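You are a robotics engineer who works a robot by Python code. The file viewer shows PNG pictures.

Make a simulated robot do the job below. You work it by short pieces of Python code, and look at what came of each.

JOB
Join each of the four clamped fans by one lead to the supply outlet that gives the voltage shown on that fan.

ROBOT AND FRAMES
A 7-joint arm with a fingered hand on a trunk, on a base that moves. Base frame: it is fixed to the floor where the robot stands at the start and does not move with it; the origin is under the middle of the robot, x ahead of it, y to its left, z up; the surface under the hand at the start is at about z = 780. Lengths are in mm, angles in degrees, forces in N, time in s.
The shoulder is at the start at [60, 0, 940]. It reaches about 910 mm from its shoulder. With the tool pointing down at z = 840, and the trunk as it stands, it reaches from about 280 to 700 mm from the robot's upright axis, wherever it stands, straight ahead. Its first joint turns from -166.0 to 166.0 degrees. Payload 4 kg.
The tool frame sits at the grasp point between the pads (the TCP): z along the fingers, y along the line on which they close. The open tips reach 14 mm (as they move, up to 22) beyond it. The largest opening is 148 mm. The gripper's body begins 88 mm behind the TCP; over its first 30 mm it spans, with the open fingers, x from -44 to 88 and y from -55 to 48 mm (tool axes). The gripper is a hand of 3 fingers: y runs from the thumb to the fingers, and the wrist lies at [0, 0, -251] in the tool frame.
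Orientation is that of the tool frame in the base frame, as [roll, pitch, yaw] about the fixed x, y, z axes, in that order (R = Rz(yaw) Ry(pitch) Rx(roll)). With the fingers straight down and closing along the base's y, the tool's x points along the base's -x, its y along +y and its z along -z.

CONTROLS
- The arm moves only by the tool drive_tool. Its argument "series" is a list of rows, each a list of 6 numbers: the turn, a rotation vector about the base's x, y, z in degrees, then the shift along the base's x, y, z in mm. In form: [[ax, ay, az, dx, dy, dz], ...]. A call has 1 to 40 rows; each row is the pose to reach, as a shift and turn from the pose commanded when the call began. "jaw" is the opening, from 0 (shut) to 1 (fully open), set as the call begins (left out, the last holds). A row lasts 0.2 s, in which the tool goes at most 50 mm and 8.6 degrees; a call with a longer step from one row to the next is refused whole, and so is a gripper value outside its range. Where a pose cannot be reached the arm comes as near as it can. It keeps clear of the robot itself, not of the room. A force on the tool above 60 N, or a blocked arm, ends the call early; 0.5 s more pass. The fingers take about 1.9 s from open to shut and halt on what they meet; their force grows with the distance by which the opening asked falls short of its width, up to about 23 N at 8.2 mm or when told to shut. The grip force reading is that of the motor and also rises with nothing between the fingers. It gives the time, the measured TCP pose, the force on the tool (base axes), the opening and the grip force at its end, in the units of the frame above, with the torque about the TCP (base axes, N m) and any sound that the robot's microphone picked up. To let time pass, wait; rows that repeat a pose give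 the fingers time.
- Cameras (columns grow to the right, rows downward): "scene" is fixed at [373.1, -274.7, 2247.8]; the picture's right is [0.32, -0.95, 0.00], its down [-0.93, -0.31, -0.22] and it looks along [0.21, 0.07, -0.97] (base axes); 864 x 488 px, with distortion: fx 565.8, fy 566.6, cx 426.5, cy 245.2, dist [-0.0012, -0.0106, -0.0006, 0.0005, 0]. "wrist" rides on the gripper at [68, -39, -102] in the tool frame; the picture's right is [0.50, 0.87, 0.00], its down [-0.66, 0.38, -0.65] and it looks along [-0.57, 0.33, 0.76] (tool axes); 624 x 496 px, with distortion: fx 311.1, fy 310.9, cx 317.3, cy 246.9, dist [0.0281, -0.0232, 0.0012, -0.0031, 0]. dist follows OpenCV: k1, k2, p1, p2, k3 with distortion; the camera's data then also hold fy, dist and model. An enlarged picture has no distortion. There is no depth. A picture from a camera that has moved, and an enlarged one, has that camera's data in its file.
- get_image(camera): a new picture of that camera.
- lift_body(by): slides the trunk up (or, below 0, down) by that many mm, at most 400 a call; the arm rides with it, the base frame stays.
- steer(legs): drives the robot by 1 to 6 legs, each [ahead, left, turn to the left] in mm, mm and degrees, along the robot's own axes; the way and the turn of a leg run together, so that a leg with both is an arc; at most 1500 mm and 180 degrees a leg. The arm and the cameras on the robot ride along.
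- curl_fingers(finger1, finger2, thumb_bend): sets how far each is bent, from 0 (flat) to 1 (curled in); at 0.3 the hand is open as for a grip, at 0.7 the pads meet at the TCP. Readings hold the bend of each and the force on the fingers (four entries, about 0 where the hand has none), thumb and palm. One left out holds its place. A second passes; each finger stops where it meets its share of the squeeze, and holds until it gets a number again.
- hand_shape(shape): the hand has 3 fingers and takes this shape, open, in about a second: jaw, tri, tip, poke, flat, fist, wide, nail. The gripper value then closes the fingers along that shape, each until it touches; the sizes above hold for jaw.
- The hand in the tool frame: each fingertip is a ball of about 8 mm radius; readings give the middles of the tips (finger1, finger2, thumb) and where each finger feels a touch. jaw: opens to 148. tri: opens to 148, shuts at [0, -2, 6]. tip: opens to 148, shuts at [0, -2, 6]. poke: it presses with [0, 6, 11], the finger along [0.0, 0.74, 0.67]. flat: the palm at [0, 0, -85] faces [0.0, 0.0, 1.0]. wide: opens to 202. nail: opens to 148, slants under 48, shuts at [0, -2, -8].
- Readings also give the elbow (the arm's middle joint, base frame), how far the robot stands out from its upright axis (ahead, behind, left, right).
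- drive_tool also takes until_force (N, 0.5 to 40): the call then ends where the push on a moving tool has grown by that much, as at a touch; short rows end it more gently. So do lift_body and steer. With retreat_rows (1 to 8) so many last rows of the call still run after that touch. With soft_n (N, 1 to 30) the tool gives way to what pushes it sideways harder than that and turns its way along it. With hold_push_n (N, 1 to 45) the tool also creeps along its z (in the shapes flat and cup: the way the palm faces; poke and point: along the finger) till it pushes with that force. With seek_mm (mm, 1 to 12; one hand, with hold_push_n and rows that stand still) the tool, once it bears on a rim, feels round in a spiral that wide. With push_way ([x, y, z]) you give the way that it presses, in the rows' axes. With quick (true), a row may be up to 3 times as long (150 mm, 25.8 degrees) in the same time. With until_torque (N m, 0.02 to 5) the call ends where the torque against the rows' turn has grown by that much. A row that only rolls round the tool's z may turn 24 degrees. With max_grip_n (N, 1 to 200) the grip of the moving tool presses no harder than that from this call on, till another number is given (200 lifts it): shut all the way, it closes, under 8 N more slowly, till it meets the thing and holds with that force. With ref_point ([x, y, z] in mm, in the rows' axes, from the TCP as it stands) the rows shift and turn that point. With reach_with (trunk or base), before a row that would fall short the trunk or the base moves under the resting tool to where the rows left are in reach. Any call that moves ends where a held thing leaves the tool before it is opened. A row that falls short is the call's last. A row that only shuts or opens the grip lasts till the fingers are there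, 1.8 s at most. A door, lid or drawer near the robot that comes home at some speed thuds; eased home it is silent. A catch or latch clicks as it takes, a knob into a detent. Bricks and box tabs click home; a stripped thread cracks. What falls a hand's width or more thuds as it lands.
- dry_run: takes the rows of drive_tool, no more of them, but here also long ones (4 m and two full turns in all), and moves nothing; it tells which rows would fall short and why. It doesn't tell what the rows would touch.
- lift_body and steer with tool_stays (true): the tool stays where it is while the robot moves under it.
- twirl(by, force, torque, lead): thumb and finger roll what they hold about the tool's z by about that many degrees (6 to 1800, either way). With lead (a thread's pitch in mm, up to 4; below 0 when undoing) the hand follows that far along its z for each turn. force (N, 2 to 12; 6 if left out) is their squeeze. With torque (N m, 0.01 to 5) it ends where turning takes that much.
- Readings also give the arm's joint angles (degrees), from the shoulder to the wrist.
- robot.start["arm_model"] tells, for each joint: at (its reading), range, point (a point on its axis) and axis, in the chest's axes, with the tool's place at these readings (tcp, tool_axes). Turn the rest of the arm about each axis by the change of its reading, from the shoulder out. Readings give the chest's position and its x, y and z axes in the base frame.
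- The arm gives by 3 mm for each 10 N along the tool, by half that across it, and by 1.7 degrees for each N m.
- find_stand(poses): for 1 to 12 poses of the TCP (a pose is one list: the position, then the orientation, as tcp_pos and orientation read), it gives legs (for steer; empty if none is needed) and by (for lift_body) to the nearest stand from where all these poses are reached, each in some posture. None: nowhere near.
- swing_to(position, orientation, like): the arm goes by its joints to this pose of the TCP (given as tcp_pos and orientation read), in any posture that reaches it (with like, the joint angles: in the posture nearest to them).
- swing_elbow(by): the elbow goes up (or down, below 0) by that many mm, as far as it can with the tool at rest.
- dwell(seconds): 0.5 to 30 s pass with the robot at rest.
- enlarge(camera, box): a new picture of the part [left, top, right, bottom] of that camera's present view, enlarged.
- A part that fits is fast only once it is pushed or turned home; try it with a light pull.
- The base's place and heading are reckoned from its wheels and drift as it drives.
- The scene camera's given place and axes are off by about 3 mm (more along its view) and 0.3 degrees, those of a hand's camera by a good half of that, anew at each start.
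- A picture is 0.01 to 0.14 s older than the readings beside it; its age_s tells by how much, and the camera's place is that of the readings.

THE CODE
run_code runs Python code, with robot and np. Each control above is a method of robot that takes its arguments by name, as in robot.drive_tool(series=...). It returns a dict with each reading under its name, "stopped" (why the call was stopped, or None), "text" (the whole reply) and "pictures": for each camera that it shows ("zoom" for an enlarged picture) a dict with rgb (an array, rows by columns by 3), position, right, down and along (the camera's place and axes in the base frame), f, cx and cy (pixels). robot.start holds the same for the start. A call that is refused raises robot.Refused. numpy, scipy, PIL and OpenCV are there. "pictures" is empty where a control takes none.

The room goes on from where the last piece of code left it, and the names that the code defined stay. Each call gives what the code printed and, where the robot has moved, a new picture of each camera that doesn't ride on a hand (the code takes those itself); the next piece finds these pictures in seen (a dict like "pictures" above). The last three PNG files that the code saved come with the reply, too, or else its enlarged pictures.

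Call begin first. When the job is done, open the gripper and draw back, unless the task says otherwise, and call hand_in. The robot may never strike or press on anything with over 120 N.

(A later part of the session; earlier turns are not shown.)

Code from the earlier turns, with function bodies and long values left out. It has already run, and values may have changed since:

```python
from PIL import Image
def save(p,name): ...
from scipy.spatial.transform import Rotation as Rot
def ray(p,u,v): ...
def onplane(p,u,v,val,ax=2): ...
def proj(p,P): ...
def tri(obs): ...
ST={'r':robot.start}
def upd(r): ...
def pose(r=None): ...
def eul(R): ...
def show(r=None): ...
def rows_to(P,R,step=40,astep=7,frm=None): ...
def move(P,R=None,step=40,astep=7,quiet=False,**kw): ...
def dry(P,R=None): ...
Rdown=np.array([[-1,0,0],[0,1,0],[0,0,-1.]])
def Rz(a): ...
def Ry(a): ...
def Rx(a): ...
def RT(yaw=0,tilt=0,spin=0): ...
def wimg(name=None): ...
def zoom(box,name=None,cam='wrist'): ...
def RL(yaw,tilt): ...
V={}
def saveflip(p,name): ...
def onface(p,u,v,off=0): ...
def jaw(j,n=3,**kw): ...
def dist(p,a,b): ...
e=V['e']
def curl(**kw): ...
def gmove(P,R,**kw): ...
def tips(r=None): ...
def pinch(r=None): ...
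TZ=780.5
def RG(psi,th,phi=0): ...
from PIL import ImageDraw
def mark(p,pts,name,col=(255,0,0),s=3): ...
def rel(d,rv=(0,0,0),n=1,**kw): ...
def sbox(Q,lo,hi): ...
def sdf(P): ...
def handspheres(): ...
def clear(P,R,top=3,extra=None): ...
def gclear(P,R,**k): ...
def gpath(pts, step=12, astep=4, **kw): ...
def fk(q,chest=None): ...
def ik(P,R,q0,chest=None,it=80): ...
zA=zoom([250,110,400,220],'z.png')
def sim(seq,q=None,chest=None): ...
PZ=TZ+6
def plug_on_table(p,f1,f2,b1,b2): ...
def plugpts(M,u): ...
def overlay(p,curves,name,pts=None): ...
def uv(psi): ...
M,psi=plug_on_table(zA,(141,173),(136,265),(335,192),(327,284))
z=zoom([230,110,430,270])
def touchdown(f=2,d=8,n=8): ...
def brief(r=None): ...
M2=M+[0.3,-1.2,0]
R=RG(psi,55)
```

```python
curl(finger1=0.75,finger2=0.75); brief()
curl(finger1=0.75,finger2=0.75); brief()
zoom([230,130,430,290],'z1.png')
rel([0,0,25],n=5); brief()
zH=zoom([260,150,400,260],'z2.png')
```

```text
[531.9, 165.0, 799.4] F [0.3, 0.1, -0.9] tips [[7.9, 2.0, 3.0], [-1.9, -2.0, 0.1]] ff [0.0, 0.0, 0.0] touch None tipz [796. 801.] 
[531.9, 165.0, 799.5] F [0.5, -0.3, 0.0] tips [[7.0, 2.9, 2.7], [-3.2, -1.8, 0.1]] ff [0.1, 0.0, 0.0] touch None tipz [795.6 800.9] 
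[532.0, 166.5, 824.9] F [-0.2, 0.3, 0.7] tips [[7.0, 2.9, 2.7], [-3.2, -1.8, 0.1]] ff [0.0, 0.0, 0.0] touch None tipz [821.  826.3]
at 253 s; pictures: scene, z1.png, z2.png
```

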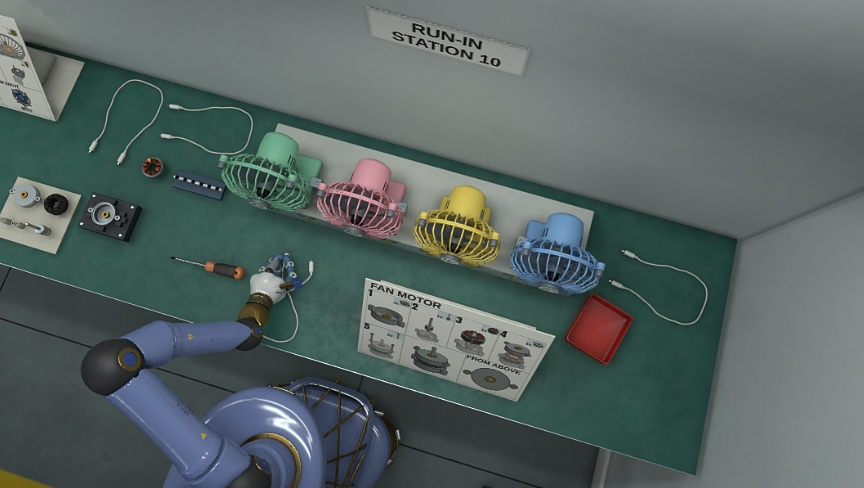

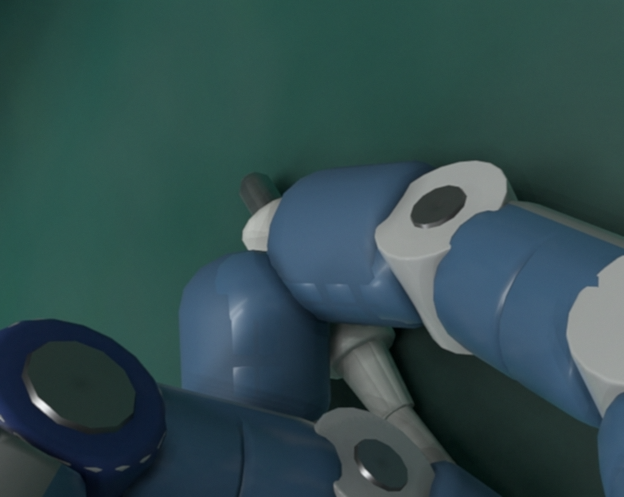

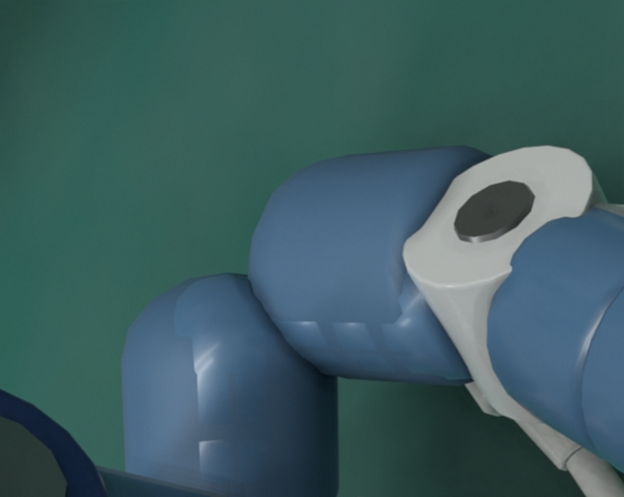

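```python
curl(finger1=0.6,finger2=0.6)
gpath([(M+[-10,0,50],RG(psi,30)),(M+[-8,10,45],RG(psi,0))],step=15)
pw=wimg('w.png'); zA=zoom([230,110,430,270],'z.png')
```

```text
t 257.7 pos [533.9, 180.4, 837.4] ori [-179.9, 0.0, -81.0] F [-0.2, 0.5, -1.0] T [-0.01, -0.01, -0.01] w 37.2 gf 0.0 ff [0.1, 0.0, 0.0, 0.0, 0.1, 0.0] stop None
[-10.0, 43.6, 15.4, 92.9, -14.9, 45.5, -157.1]
at 258 s; pictures: scene, w.png, z.png
```

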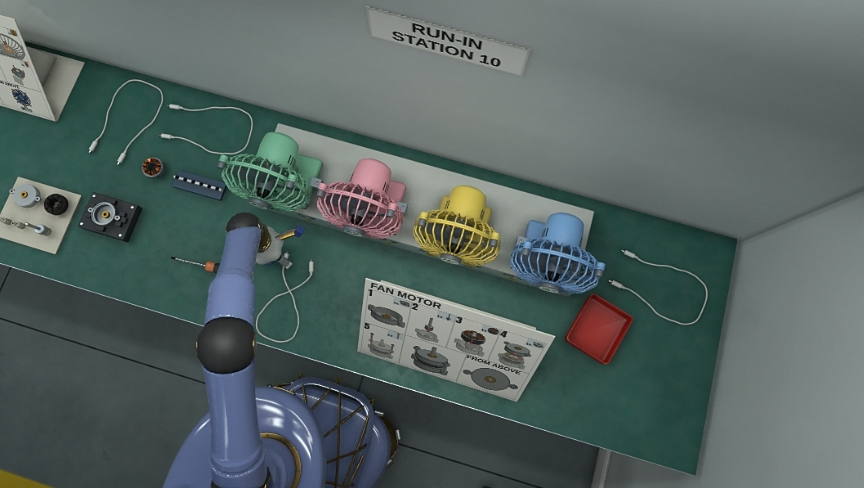

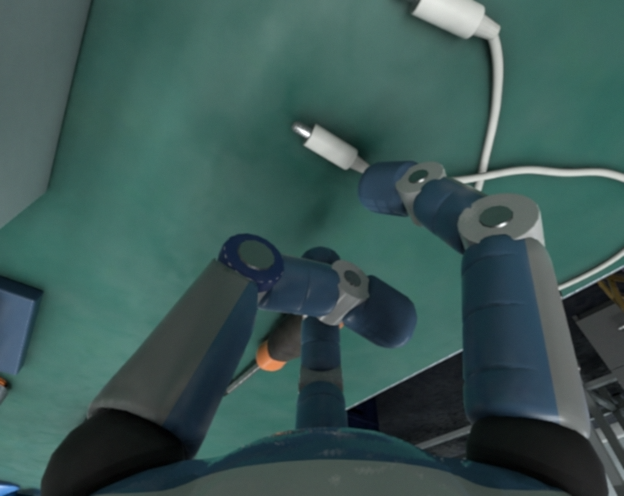

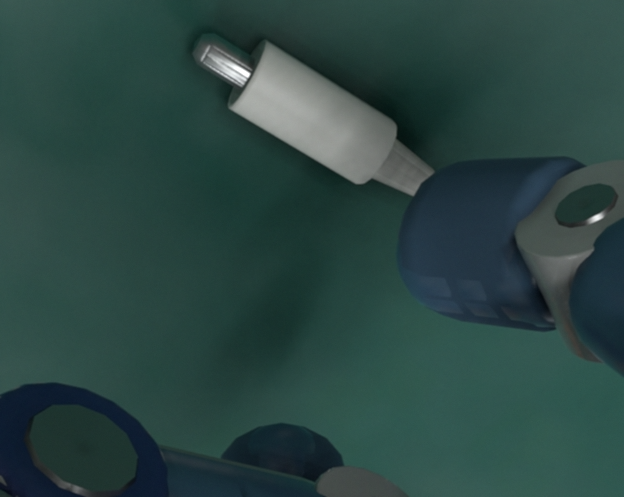

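```python
M,psi=plug_on_table(zA,(265,40),(229,108),(397,125),(361,184))
R=RG(psi,0)
curl(finger1=0.63,finger2=0.63)
gmove(M-5*uv(psi)+[0,0,14],R,quiet=True); gmove(M-5*uv(psi)+[0,0,9],R)
touchdown(f=2,d=12,n=10); brief()
for b in [0.66,0.68,0.69,0.70,0.71]:
    curl(finger1=b,finger2=b); print(b,end=' '); brief()
zoom([230,130,430,290],'z1.png')
```

```text
mid [535.5 167.4 786.5] psi 7.3 len 26.1
t 260.1 pos [539.0, 167.3, 801.0] ori [179.9, -0.1, -82.7] F [0.4, 0.7, -0.3] T [0.0, 0.02, -0.01] w 36.1 gf 0.1 ff [0.1, 0.0, 0.0, 0.1, 0.0, 0.0] stop None
[538.5, 167.5, 794.4] F [0.6, 0.1, 0.9] tips [[17.4, 10.3, 5.6], [-17.1, 10.7, 6.0]] ff [0.6, 0.3, 0.0] touch [[18.7, 7.6, 15.1], None, None] tipz [788.9 788.4] STOP
0.66 [540.2, 167.6, 795.3] F [0.1, -0.6, -0.5] tips [[17.5, 10.1, 5.2], [-13.7, 10.4, 4.1]] ff [0.0, 0.1, 0.0] touch None tipz [790.2 791.2] 
0.68 [538.5, 168.4, 795.2] F [-0.3, 0.2, 0.5] tips [[14.4, 10.2, 6.4], [-7.8, 7.6, 5.0]] ff [5.0, 4.8, 0.0] touch [[8.8, 8.9, 7.6], [-3.0, 7.7, 7.8], None] tipz [788.9 790.2] 
0.69 [540.6, 166.6, 795.3] F [1.4, 0.0, 1.2] tips [[13.4, 8.4, 7.7], [-8.5, 14.2, 6.7]] ff [3.2, 4.2, 0.0] touch [[6.8, 9.0, 9.5], [-5.6, 12.2, 10.8], None] tipz [787.7 788.6] 
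0.7 [541.6, 167.6, 796.2] F [2.2, -0.5, 4.5] tips [[10.0, 2.3, 6.9], [-9.8, 8.7, 7.0]] ff [8.1, 7.6, 0.0] touch [[4.8, 4.3, 9.3], [-5.3, 7.6, 8.7], None] tipz [789.3 789.2] 
0.71 [539.0, 165.8, 796.2] F [-1.4, -1.0, 4.4] tips [[6.7, 2.9, 4.2], [-12.9, 5.8, 7.0]] ff [11.7, 13.8, 0.0] touch [[2.7, 3.5, 9.0], [-9.1, 5.8, 11.5], None] tipz [792.  789.2]
at 269 s; pictures: scene, z1.png
```

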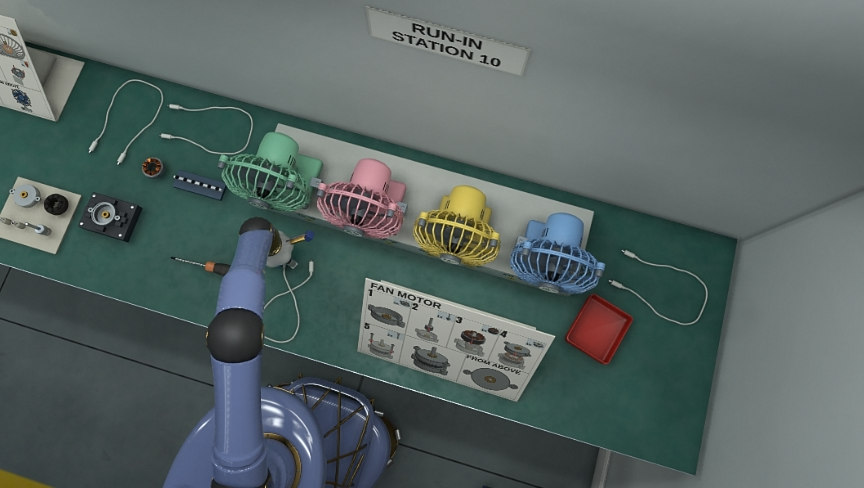

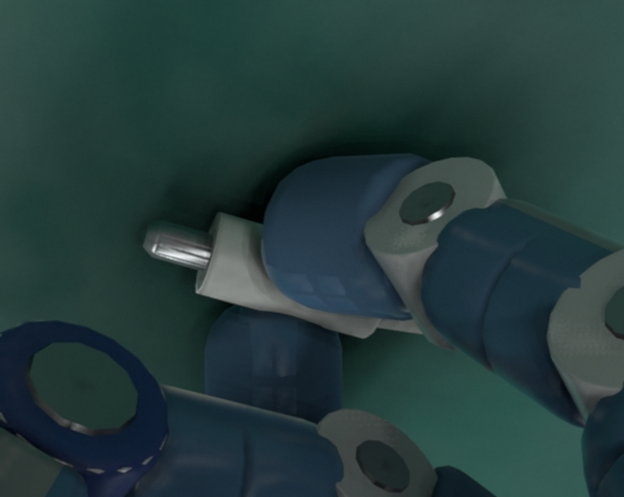

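```python
curl(finger1=0.6,finger2=0.6); brief()
rel([-8,10,40],n=3); curl(finger1=0.6,finger2=0.6); brief()
zA=zoom([230,110,430,270],'z.png')
```

```text
[539.2, 168.3, 796.9] F [0.0, 1.4, 3.9] tips [[22.7, 11.4, 5.6], [-22.7, 12.0, 8.0]] ff [0.0, 4.4, 0.0] touch [None, [-20.6, 13.4, 16.7], None] tipz [791.3 789. ] 
[530.6, 178.9, 834.0] F [0.2, 0.7, -0.2] tips [[23.1, 14.0, 6.1], [-23.1, 13.3, 5.7]] ff [0.0, 0.0, 0.0] touch None tipz [827.9 828.3]
at 272 s; pictures: scene, z.png
```

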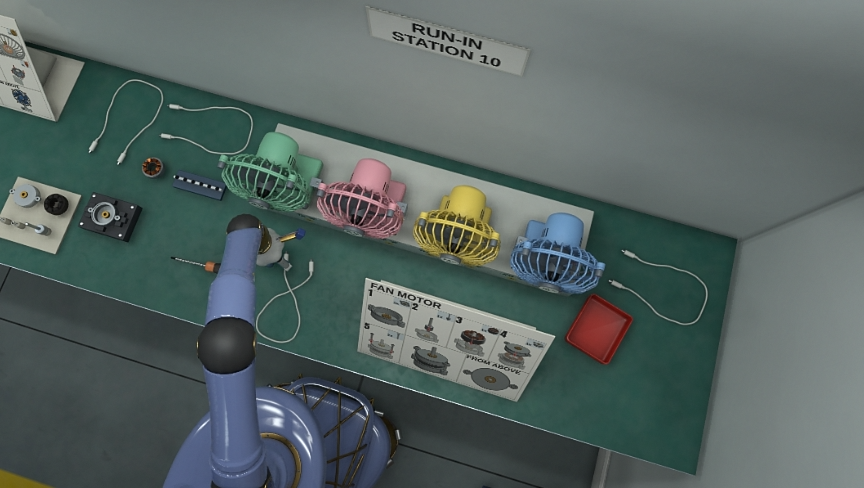

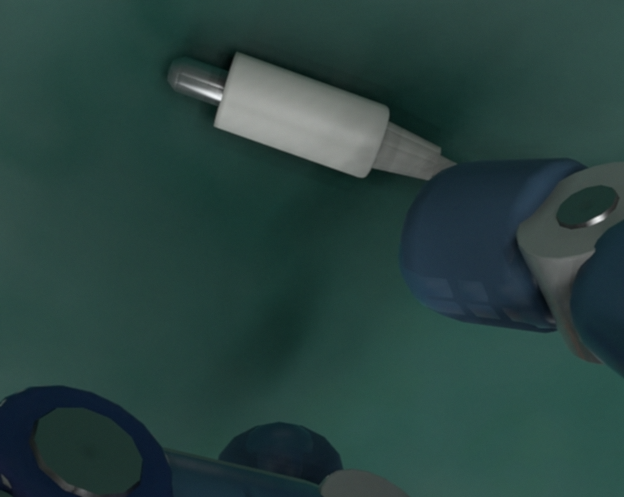

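```python
M,psi=plug_on_table(zA,(236,52),(215,126),(388,106),(364,178))
R=RG(psi,0)
gmove(M-5*uv(psi)+[0,0,14],R,quiet=True); gmove(M-5*uv(psi)+[0,0,9],R)
touchdown(f=2,d=12,n=10); brief()
rel([0,0,1.2],n=2); brief()
curl(finger1=0.72,finger2=0.72); brief()
upd(robot.dwell(seconds=1)); brief()
zoom([230,130,430,290],'z1.png'); print(ST['r']['joint angles'])
```

```text
mid [535.4 164.9 786.5] psi 17.1 len 26.0
t 273.5 pos [538.5, 165.2, 800.8] ori [-180.0, 0.3, -72.9] F [0.7, -0.2, -0.1] T [0.0, 0.0, 0.01] w 37.4 gf 0.0 ff [0.1, 0.0, 0.1, 0.0, 0.0, 0.1] stop None
[537.8, 165.5, 795.1] F [-0.4, -0.4, 0.2] tips [[22.5, 12.3, 4.6], [-23.1, 13.3, 5.7]] ff [0.1, 0.4, 0.0] touch [None, [-20.6, 15.3, 15.1], None] tipz [790.4 789.5] STOP
[537.3, 165.6, 798.2] F [0.3, -0.6, 0.4] tips [[23.7, 13.2, 6.7], [-22.8, 14.5, 5.8]] ff [0.0, 0.1, 0.1] touch None tipz [791.4 792.5] 
[537.3, 165.5, 798.4] F [0.0, -0.6, -0.2] tips [[10.8, 4.6, 7.1], [-11.0, 2.5, 6.7]] ff [6.4, 6.0, 0.0] touch [[6.1, 4.1, 9.2], [-6.1, 3.3, 8.7], None] tipz [791.2 791.8] 
[537.3, 165.5, 798.4] F [-0.2, -0.3, 0.6] tips [[10.8, 4.6, 7.1], [-11.0, 2.5, 6.7]] ff [6.4, 6.0, 0.0] touch [[6.3, 3.4, 9.4], [-6.0, 3.0, 8.6], None] tipz [791.2 791.8] 
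[-4.0, 49.1, 21.2, 93.3, -23.6, 42.0, -160.9]
at 278 s; pictures: scene, z1.png
```

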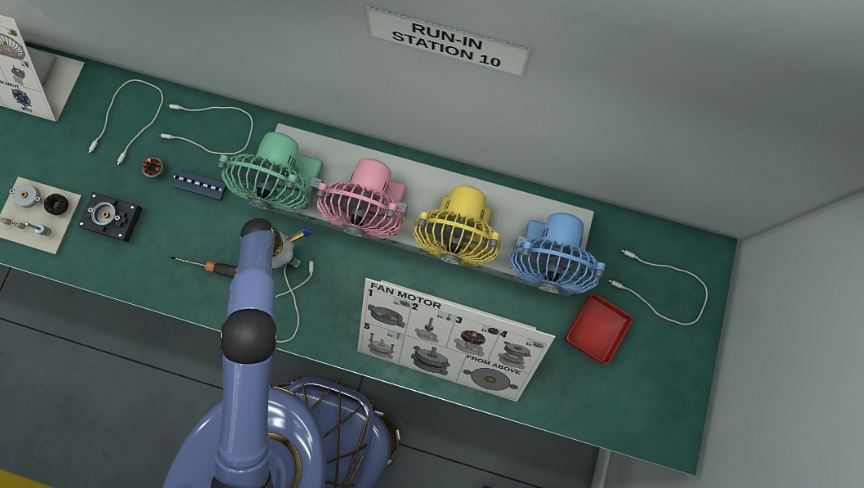

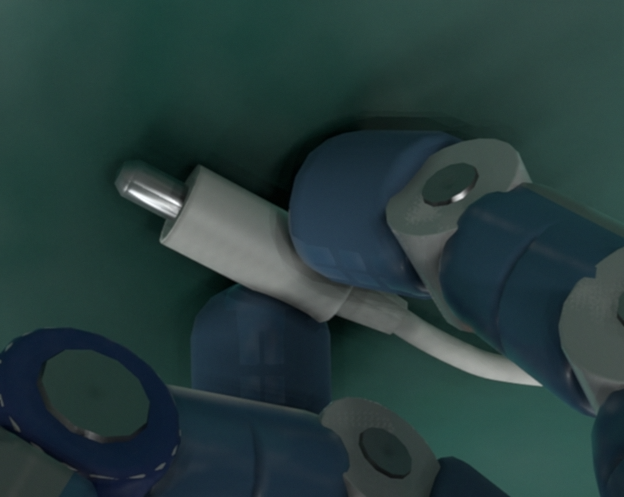

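```python
touchdown(f=1.5,d=6,n=8); brief()
CP=np.array([0,3.5,9.])
p,R=pose(); C=p+R@CP; print(C)
def cmove(C,R,cp=None,**kw):
    cp=CP if cp is None else cp
    p0,R0=pose(); c0=p0+R0@cp
    rv=Rot.from_matrix(R@R0.T).as_rotvec(degrees=True); d=np.array(C,float)-c0
    step=kw.pop('step',10); astep=kw.pop('astep',3)
    n=int(max(1,np.ceil(np.linalg.norm(d)/step),np.ceil(np.linalg.norm(rv)/astep)))
    rows=[list(map(float,np.r_[rv*i/n,d*i/n])) for i in range(1,n+1)]
    return upd(robot.drive_tool(series=rows,ref_point=list(map(float,R0@cp)),**kw))
ims=[]
for th in [10,20,30]:
    cmove(C,RG(psi,th),astep=2); brief(); print(ST['r']['joint angles']); ims.append(zoom([230,130,430,290])['rgb'])
Image.fromarray(np.hstack(ims)).resize((1404,373)).save('h.png')
```

```text
[537.2, 165.5, 797.9] F [-0.6, 0.7, 0.5] tips [[10.8, 4.6, 7.1], [-11.0, 2.5, 6.7]] ff [6.8, 6.2, 0.0] touch [[6.6, 3.5, 9.5], [-7.1, 3.2, 8.3], None] tipz [790.7 791.3] STOP
[533.8 164.5 788.9]
[535.2, 165.9, 796.3] F [-0.4, -0.3, -0.6] tips [[10.2, 3.4, 5.9], [-11.0, 2.5, 6.7]] ff [6.2, 6.0, 0.0] touch [[5.7, 4.2, 9.4], [-6.6, 3.0, 9.7], None] tipz [789.9 789.3] 
[-6.0, 43.4, 17.0, 105.0, -28.1, 25.1, -154.7]
[536.2, 163.7, 799.9] F [0.9, 0.3, -0.5] tips [[10.2, 3.4, 5.9], [-11.0, 2.5, 6.7]] ff [6.1, 6.0, 0.0] touch [[5.4, 4.1, 8.8], [-5.8, 3.2, 9.0], None] tipz [793.2 792.8] 
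[-14.0, 39.3, 6.3, 114.4, -33.2, 7.8, -146.7]
[530.7, 164.9, 798.1] F [0.8, -0.6, 1.2] tips [[10.2, 3.4, 5.9], [-11.0, 2.5, 6.7]] ff [6.1, 5.9, 0.0] touch [[6.2, 3.7, 9.2], [-5.9, 2.5, 9.4], None] tipz [791.3 791. ] 
[-33.8, 39.8, -15.7, 123.1, -28.0, -13.2, -143.5]
at 284 s; pictures: scene, h.png
```

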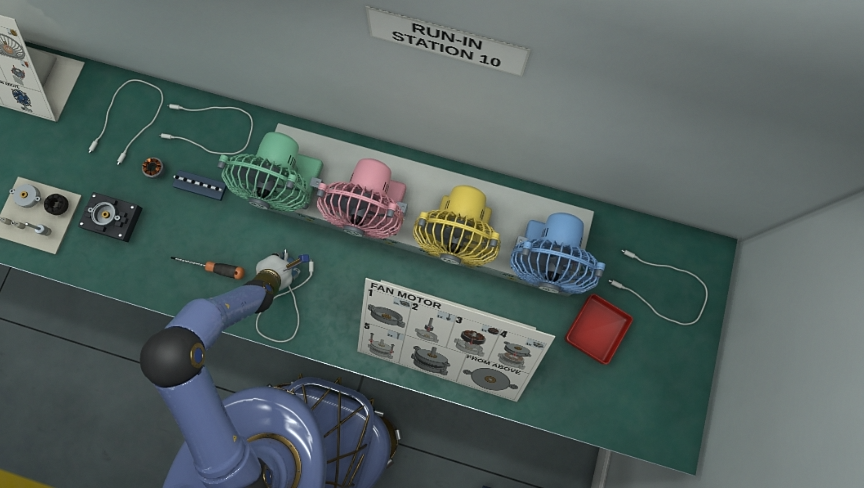

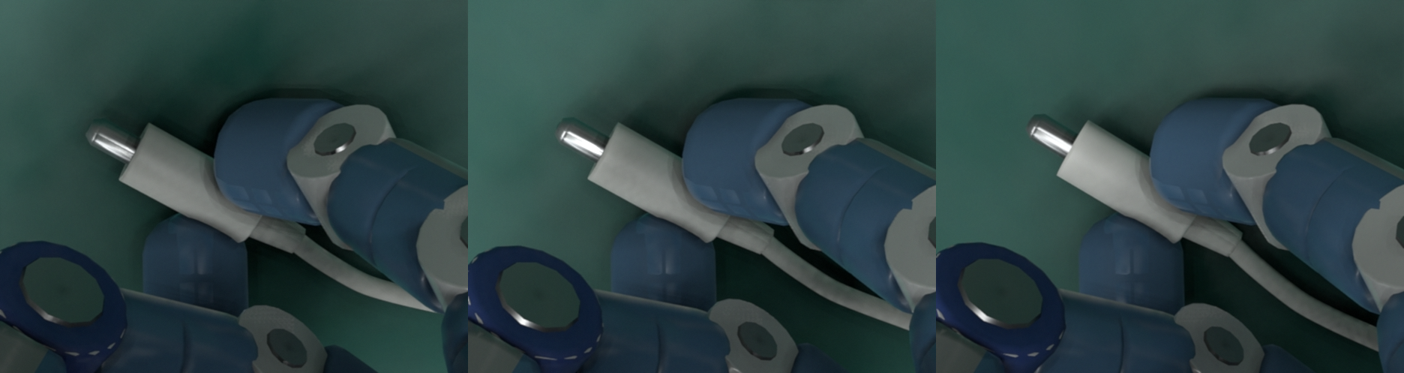

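```python
ims=[]
for th in [40,50,60]:
    p,R=pose(); C=p+R@CP; C[2]+=0.5
    cmove(C,RG(psi,th),astep=1.5); brief(); touchdown(f=2.5,d=6,n=8); brief(); print(ST['r']['joint angles']); zH=zoom([230,130,430,290]); ims.append(zH['rgb'])
Image.fromarray(np.hstack(ims)).resize((1404,373)).save('h.png'); save(zH,'z.png')
```

```text
[530.7, 163.5, 798.7] F [0.4, 0.2, 0.5] tips [[10.2, 3.4, 5.9], [-11.0, 2.5, 6.7]] ff [5.7, 5.6, 0.1] touch [[4.9, 4.3, 9.0], [-5.5, 2.9, 7.6], None] tipz [792. 792.] 
[529.2, 162.8, 797.6] F [0.1, -0.3, 1.0] tips [[10.5, 1.2, 6.7], [-10.9, 2.4, 6.1]] ff [5.9, 5.8, 0.0] touch [[5.0, 2.9, 8.3], [-6.0, 3.0, 8.1], None] tipz [791.7 791.4] STOP
[-43.3, 44.2, -25.5, 129.9, -16.6, -32.5, -149.2]
[529.0, 163.6, 797.0] F [1.1, 0.4, 4.0] tips [[8.7, 1.1, 5.8], [-10.4, 1.8, 5.8]] ff [5.9, 6.1, 0.1] touch [[5.0, 3.5, 9.1], [-4.8, 3.9, 9.7], None] tipz [792.5 791.8] 
[528.3, 163.7, 797.5] F [-0.9, 0.0, 2.5] tips [[9.2, 0.3, 5.5], [-10.4, 1.0, 6.0]] ff [6.0, 6.4, 0.0] touch [[3.4, 3.0, 9.4], [-5.1, 2.6, 9.9], None] tipz [793.8 792.8] STOP
[-47.3, 50.3, -27.8, 134.2, -6.6, -49.8, -152.6]
[526.2, 161.9, 796.5] F [-0.8, -0.4, 3.3] tips [[9.2, 0.3, 5.5], [-10.4, 1.0, 6.0]] ff [6.0, 6.3, 0.1] touch [[5.5, 2.6, 10.0], [-5.0, 3.5, 10.6], None] tipz [793.5 792.6] 
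[526.2, 162.0, 796.0] F [0.5, 0.3, 3.1] tips [[9.2, 0.3, 5.5], [-10.4, 1.0, 6.0]] ff [5.9, 6.4, 0.0] touch [[4.9, 3.0, 9.4], [-5.5, 2.2, 9.4], None] tipz [793.  792.2] STOP
[-48.3, 58.0, -26.6, 136.0, 2.2, -67.6, -153.4]
at 294 s; pictures: scene, h.png, z.png
```

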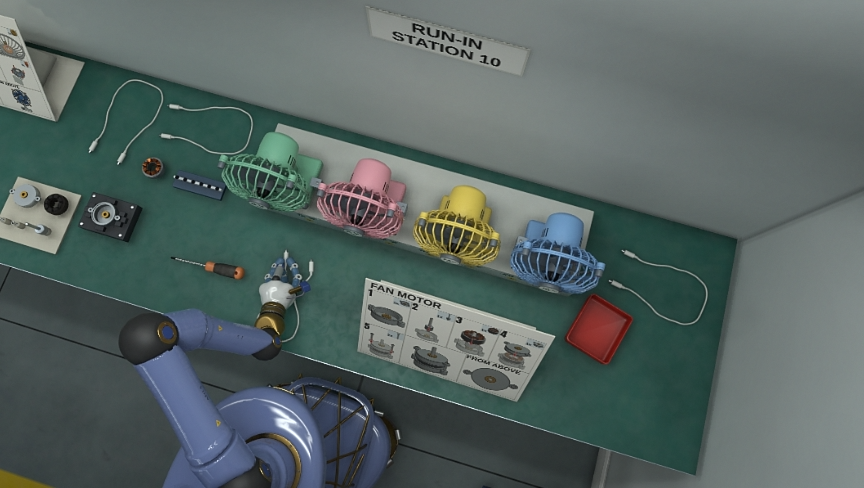

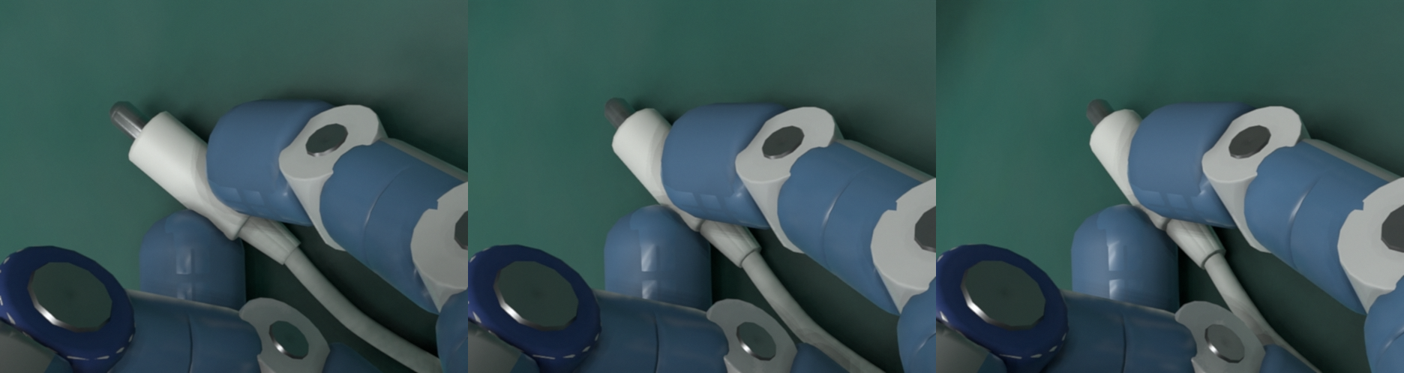

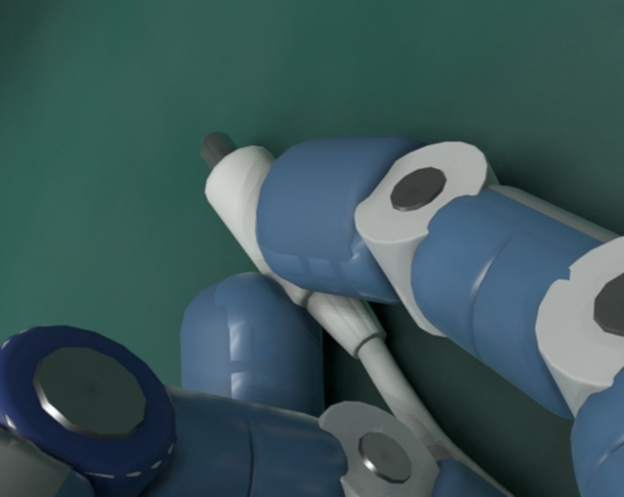

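```python
rel([0,0,30],n=6); brief()
upd(robot.dwell(seconds=2)); brief()
zH=zoom([270,155,390,265],'z.png')
```

```text
[527.4, 162.8, 806.2] F [-1.2, 0.5, -0.1] tips [[5.7, 1.9, 5.3], [-7.0, 2.7, 5.2]] ff [0.1, 0.0, 0.0] touch None tipz [801.9 801.3] STOP
[527.4, 162.7, 806.1] F [-0.1, -0.4, -0.2] tips [[5.7, 1.9, 5.3], [-7.0, 2.7, 5.2]] ff [0.1, 0.0, 0.1] touch None tipz [801.8 801.2]
at 297 s; pictures: scene, z.png
```

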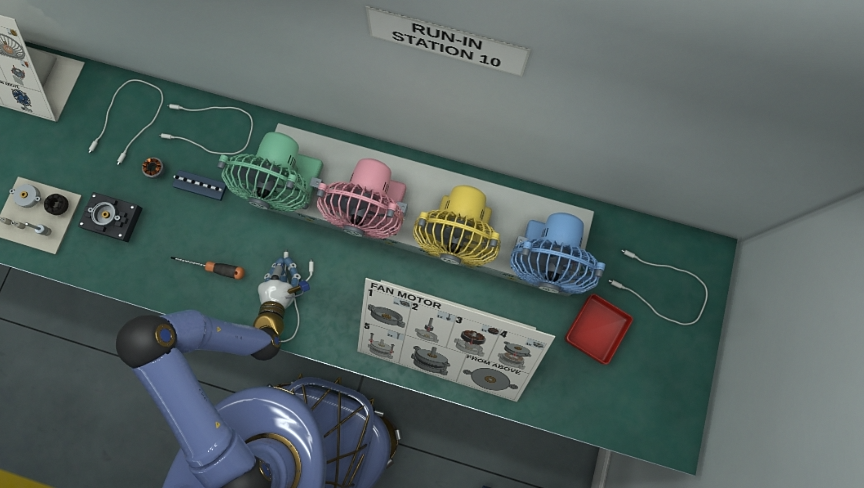

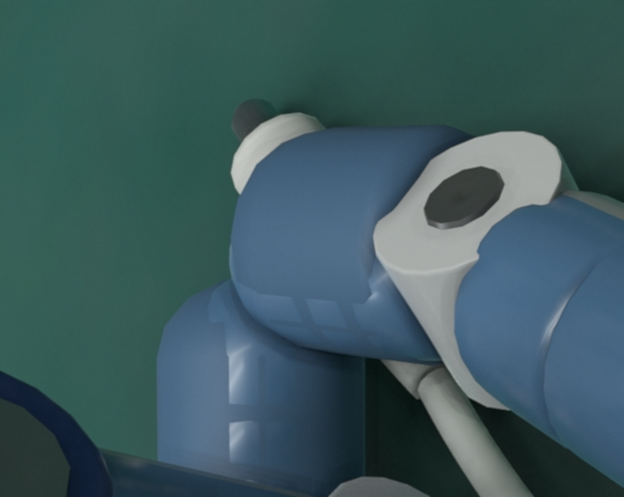

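```python
rel([0,0,25],n=2); curl(finger1=0.6,finger2=0.6)
gpath([(M+[-10,0,50],RG(psi,30)),(M+[-8,10,45],RG(psi,0))],step=15)
pw=wimg('w.png'); zA=zoom([230,110,430,270],'z.png')
```

```text
t 302.5 pos [534.7, 178.7, 838.1] ori [179.8, -0.2, -72.8] F [0.9, 0.1, -0.1] T [-0.04, -0.02, 0.0] w 36.8 gf 0.1 ff [0.0, 0.1, 0.0, 0.1, 0.0, 0.0] stop None
[-1.8, 45.8, 26.9, 92.9, -26.2, 47.8, -157.5]
at 302 s; pictures: scene, w.png, z.png
```

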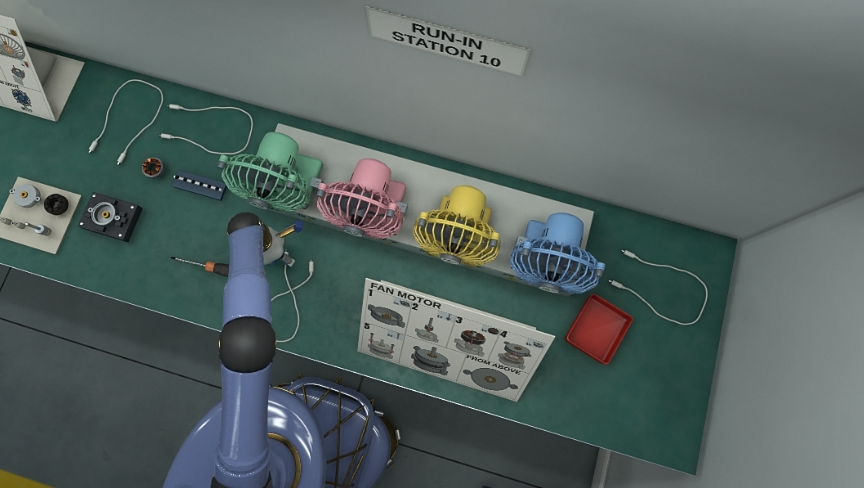

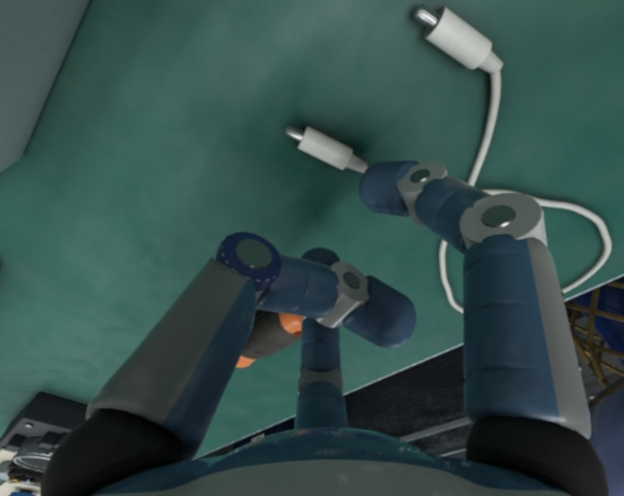

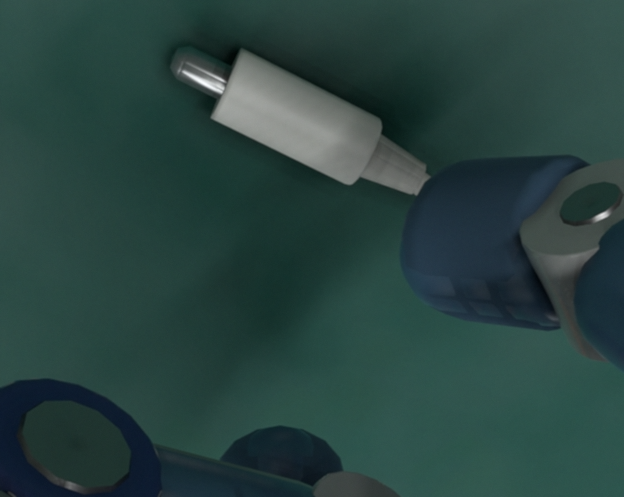

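```python
def pick_top(M,psi,back=2,th=0,bend=0.73,R=None):
    R=RG(psi,th) if R is None else R
    u=-R[:,1].copy(); u[2]=0; u/=np.linalg.norm(u)
    gmove(M-back*u+[0,0,16],R,quiet=True,step=20); gmove(M-back*u+[0,0,9],R,quiet=True)
    touchdown(f=2,d=14,n=11); brief()
    rel([0,0,0.5],n=1)
    curl(finger1=bend,finger2=bend); upd(robot.dwell(seconds=0.6)); brief()
    rel([0,0,20],n=4); brief()
    return min(ST['r']['finger forces'][:2])>2
M,psi=plug_on_table(zA,(241,48),(211,119),(381,119),(352,184))
ok=pick_top(M,psi); zoom([230,130,430,290],'z.png')
print('edge',onplane(e,150,36,TZ),onplane(e,480,25,TZ),onplane(V['f'],245,183,TZ),onplane(V['f'],375,480,TZ))
if ok:
    gpath([([520,150,950],RG(-10,0)),([480,110,1080],RG(-90,0)),([400,100,1080],RG(-170,0))],step=12)
    zoom([160,200,400,400],'z2.png',cam='scene'); wimg('w.png')
```

```text
mid [540.5 168.1 786.5] psi 20.6 len 26.0
[545.5, 170.6, 795.2] F [0.1, -0.2, 0.7] tips [[23.7, 12.8, 5.5], [-23.0, 12.5, 6.2]] ff [0.7, 0.2, 0.0] touch [[24.0, 9.8, 15.5], None, None] tipz [789.6 789.2] STOP
[544.3, 168.9, 796.7] F [-1.2, -1.5, 3.7] tips [[9.1, 2.7, 4.9], [-13.8, 6.7, 8.3]] ff [4.3, 7.7, 0.1] touch [[4.4, 3.9, 7.7], [-9.2, 7.1, 12.0], None] tipz [791.8 788.5] 
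[544.6, 168.9, 815.1] F [0.2, 0.4, -0.1] tips [[7.6, 2.9, 5.5], [-14.3, 5.4, 7.2]] ff [3.5, 3.7, 0.1] touch [[3.2, 4.6, 7.9], [-8.2, 5.3, 9.0], None] tipz [809.6 808. ] 
edge [316.5 -52.5 780.5] [310.3 155.7 780.5] [239.2 254.9 780.5] [ 112.9 -864.3  780.5]
t 321.6 pos [391.8, 99.1, 1086.3] ori [179.9, 0.1, 100.0] F [0.0, -0.4, -0.1] T [0.0, 0.02, -0.02] w 36.9 gf 3.2 ff [3.2, 3.2, 0.1, 0.0, 0.0, 0.0] stop None
[-5.7, -1.4, 10.7, 110.2, 0.2, 71.1, 6.3]
at 322 s; pictures: scene, z.png, z2.png, w.png
```

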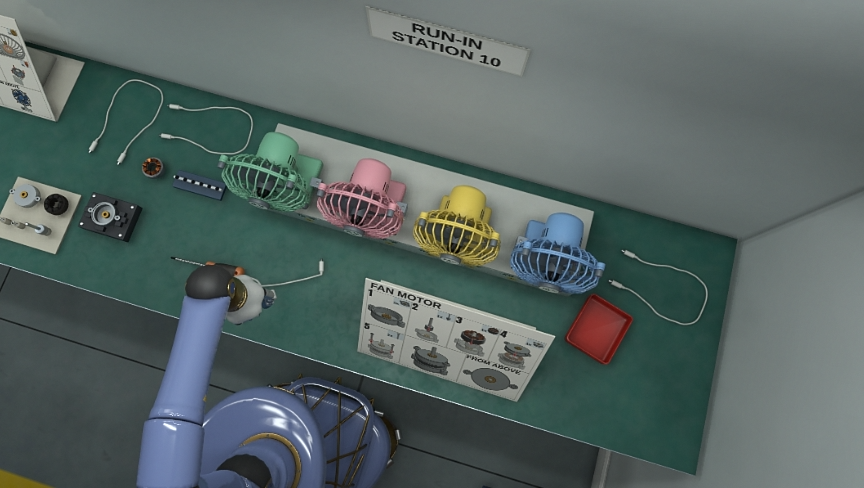

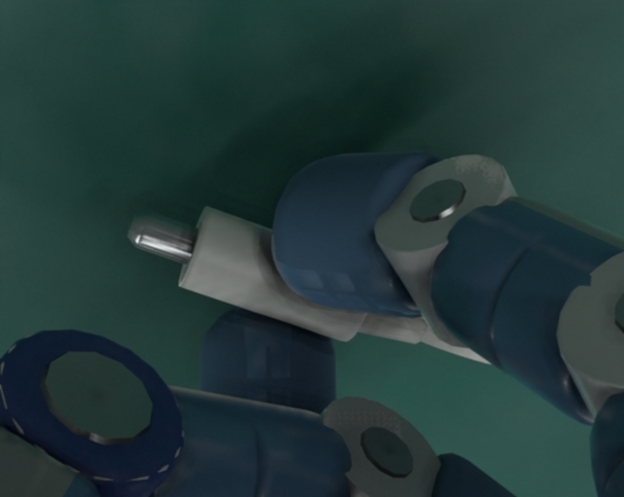

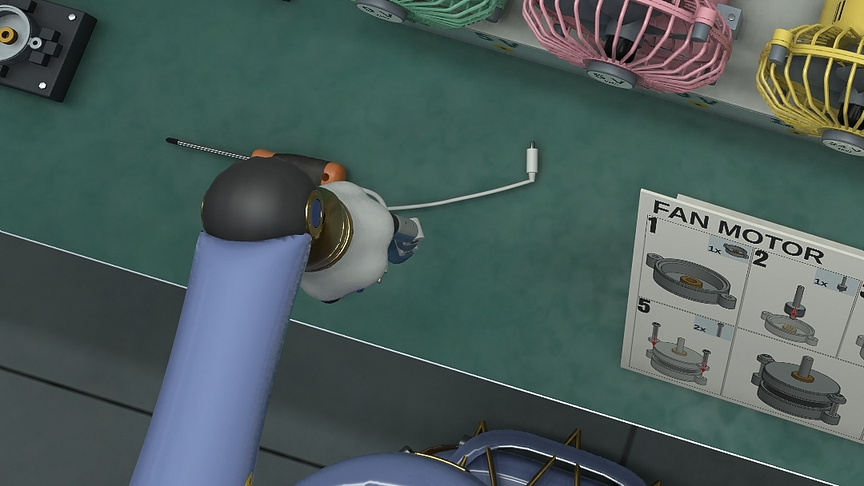

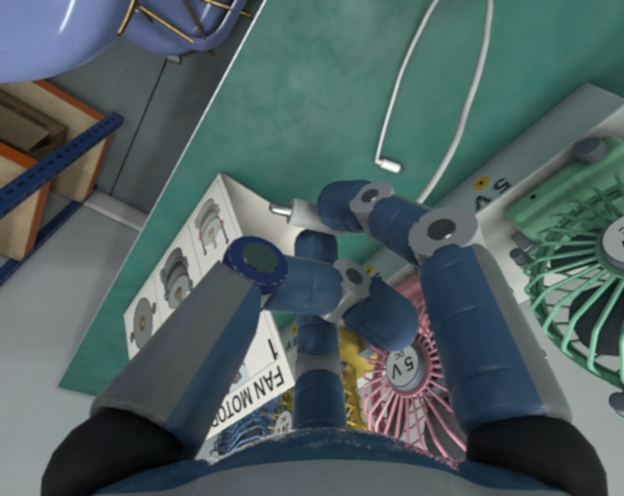

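```python
r=upd(robot.steer(legs=[[-90,0,0]],tool_stays=True)); show(); print(r['robot x, y, heading'],r['chest position'])
gpath([([390,60,950],RG(-170,0)),([330,35,850],RG(-175,0)),([268,25,805],RG(-178,0))],step=10)
zoom([160,240,400,440],'z2.png',cam='scene'); wimg('w.png')
```

```text
t 324.5 pos [394.7, 99.2, 1086.2] ori [-180.0, 0.1, 100.1] F [-0.6, 0.2, 0.1] T [-0.01, 0.01, -0.02] w 35.4 gf 0.1 ff [0.1, 0.0, 0.0, 0.0, 0.0, 0.0] stop stopped in leg 1: the held thing left the tool; the commanded pose is now the measured one
[-23.9, 1.4, 0.1] [-20.0, 0.4, 1070.2]
ENDED EARLY 45.31152477207769  as the arm can: row 30 (row 30: joint 4 at its end (1 is at the shoulder); short by 6.0 mm and 0.0 degrees)
joints allow a turn about the tool's z of: [240.0, -240.0]
trunk travel left (down, up): [-506.0, 84.0]
robot x, y, heading: [-23.9, 1.4, 0.1]
stands out: [366.0, 303.0, 322.0, 261.0]
chest position: [-20.1, 0.3, 1070.2]
chest axes: [[1.0, 0.0001, 0.0], [-0.0001, 1.0, 0.0], [0.0, 0.0, 1.0]]
t 331.0 pos [296.4, 29.3, 837.6] ori [179.9, 0.0, 94.0] F [0.2, 0.2, 0.3] T [0.01, -0.03, -0.01] w 35.6 gf 0.1 ff [0.0, 0.0, 0.0, 0.1, 0.1, 0.0] stop None
[-2.3, 15.4, 4.3, 146.8, -3.3, 17.7, 5.8]
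at 331 s; pictures: scene, z2.png, w.png
```

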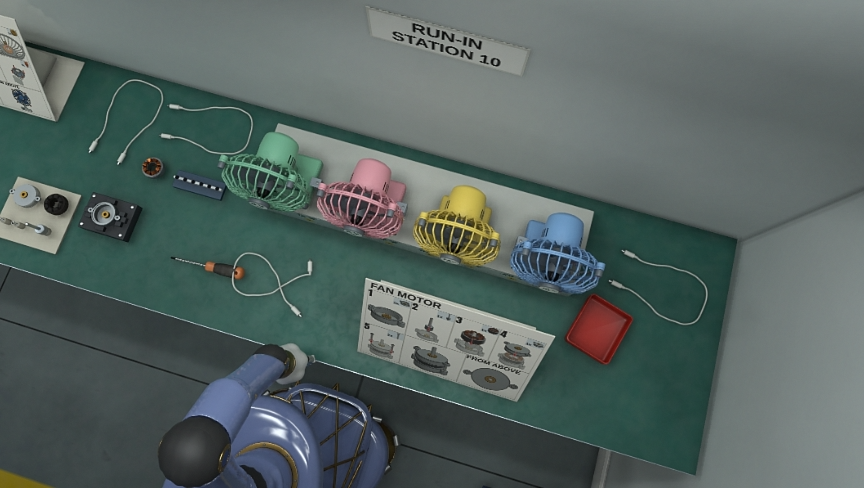

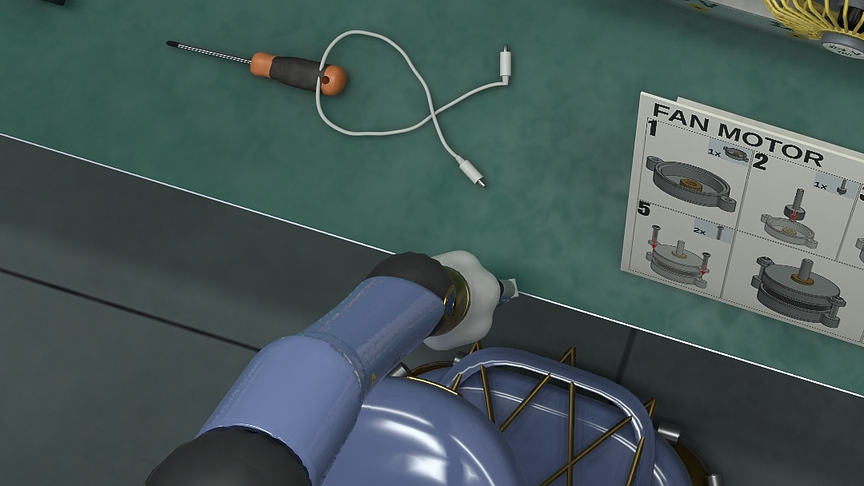

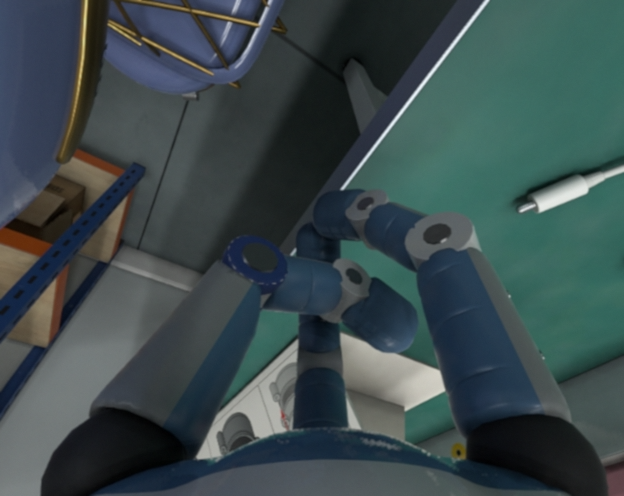

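```python
def RN(psi,tilt=0): return Rz(psi)@Ry(-tilt)@Rdown
move([400,40,900],pose()[1])
upd(robot.hand_shape(shape='nail'))
r=upd(robot.steer(legs=[[-60,0,0]],tool_stays=True)); print(r['robot x, y, heading'])
r=upd(robot.lift_body(by=-80,tool_stays=True)); show()
zs=zoom([160,240,400,440],cam='scene')
M,psi=plug_on_table(zs,(482,175),(474,183),(467,160),(460,166))
move(M+[0,0,55],RN(psi)); print(ST['r']['joint angles'])
wimg('w.png'); zA=zoom([230,90,430,250],'z.png')
```

```text
t 332.2 pos [400.0, 41.8, 900.8] ori [-180.0, 0.0, 94.0] F [-0.8, -0.3, 0.1] T [0.0, -0.04, 0.0] w 35.8 gf 0.0 ff [0.0, 0.1, 0.0, 0.0, 0.1, 0.0] stop None
[-78.0, 0.8, -0.2]
t 336.8 pos [400.6, 43.6, 901.8] ori [179.9, -0.1, 94.0] F [0.3, -0.2, -0.2] T [-0.02, 0.03, -0.03] w 148.0 gf 0.1 ff [0.0, 0.0, 0.1, 0.0, 0.0, 0.0] stop None
mid [418.8  96.4 786.5] psi -117.9 len 23.5
t 338.3 pos [419.0, 95.2, 838.9] ori [-179.9, 0.2, 61.9] F [-0.4, -0.6, 0.1] T [0.01, -0.03, 0.02] w 148.0 gf 0.1 ff [0.0, 0.0, 0.0, 0.0, 0.1, 0.1] stop None
[-12.3, 26.5, -0.2, 104.7, 0.1, 49.0, 40.3]
at 338 s; pictures: scene, w.png, z.png
```

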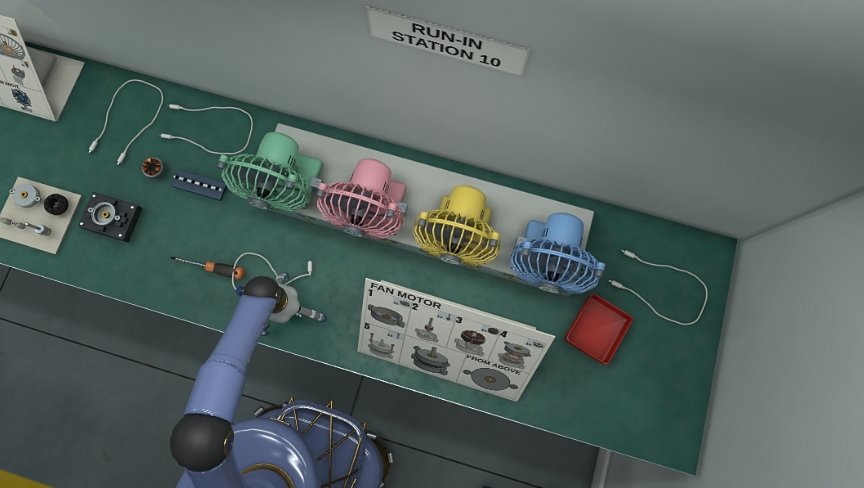

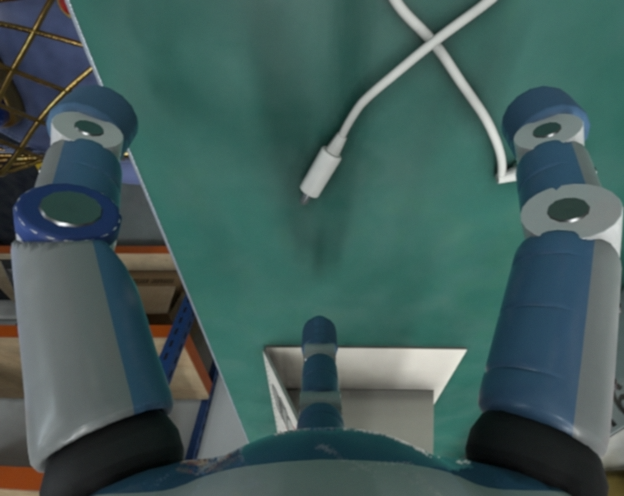

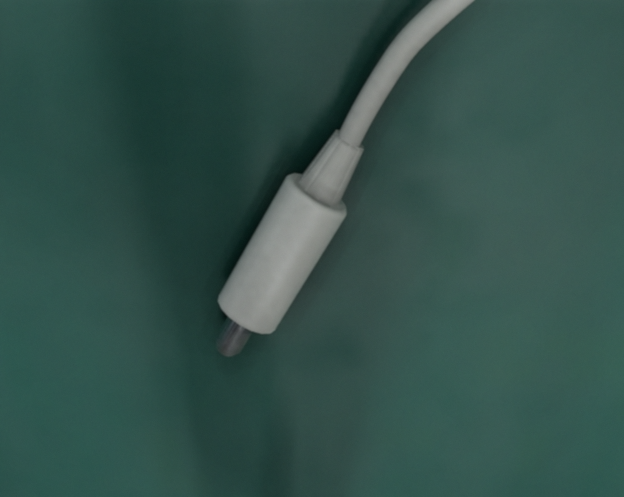

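```python
M,psi=plug_on_table(zA,(218,299),(274,330),(288,177),(347,209))
def brief(r=None):
    r=r or ST['r']; print(r['tcp_pos'],'F',r['wrist_force'],'w',r['grip_width'],'tips',r['fingertips'],'ff',r['finger forces'],'touch',r.get('touch'),'STOP:'+r['stopped'] if r['stopped'] else '')
R=RN(psi)
jaw(0.16,2)
T=M-R@np.array([0,-4,0]); T[2]=TZ
move(T+[0,0,20],R,quiet=True); move(T+[0,0,8],R,quiet=True)
zoom([230,150,430,310],'z1.png')
touchdown(f=3,d=14,n=10); brief()
r=upd(robot.drive_tool(series=[[0]*6]*3,jaw=0,max_grip_n=5,hold_push_n=3)); brief()
zoom([230,150,430,310],'z2.png')
rel([0,0,24],n=3); brief()
zoom([230,150,430,310],'z3.png')
```

```text
mid [420.3  93.8 786.5] psi -116.1 len 26.5
[426.2, 90.9, 779.1] F [0.7, 0.2, 1.4] w 23.7 tips [[17.3, 9.3, -9.4], [-16.7, 9.9, -9.2], [-0.9, -19.0, -8.1]] ff [0.5, 0.2, 0.1, 0.0, 0.4, 0.1] touch [[17.8, 10.4, -0.4], None, [0.2, -18.7, -0.5]] STOP:stopped in row 9: the force on the tool changed by as much as was asked; the commanded pose now lies on the row's line, as far along as the tool got
[424.1, 91.7, 778.8] F [0.2, 0.3, 2.1] w 15.7 tips [[12.8, 8.1, -9.1], [-10.7, 7.0, -10.4], [-0.3, -15.2, -9.0]] ff [3.2, 1.8, 0.1, 0.0, 5.5, 0.0] touch [[10.3, 3.4, -8.1], [-11.9, 1.5, -8.5], [-1.0, -11.1, -5.9]] 
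[424.1, 89.4, 802.8] F [-0.2, -0.9, -0.2] w 15.2 tips [[12.8, 8.1, -9.1], [-11.4, 8.3, -9.3], [-0.3, -15.9, -8.0]] ff [2.3, 1.2, 0.0, 0.1, 3.2, 0.0] touch [[10.7, 1.9, -8.4], [-10.6, 0.8, -7.7], [-1.2, -10.1, -6.4]]
at 347 s; pictures: scene, z1.png, z2.png, z3.png
```

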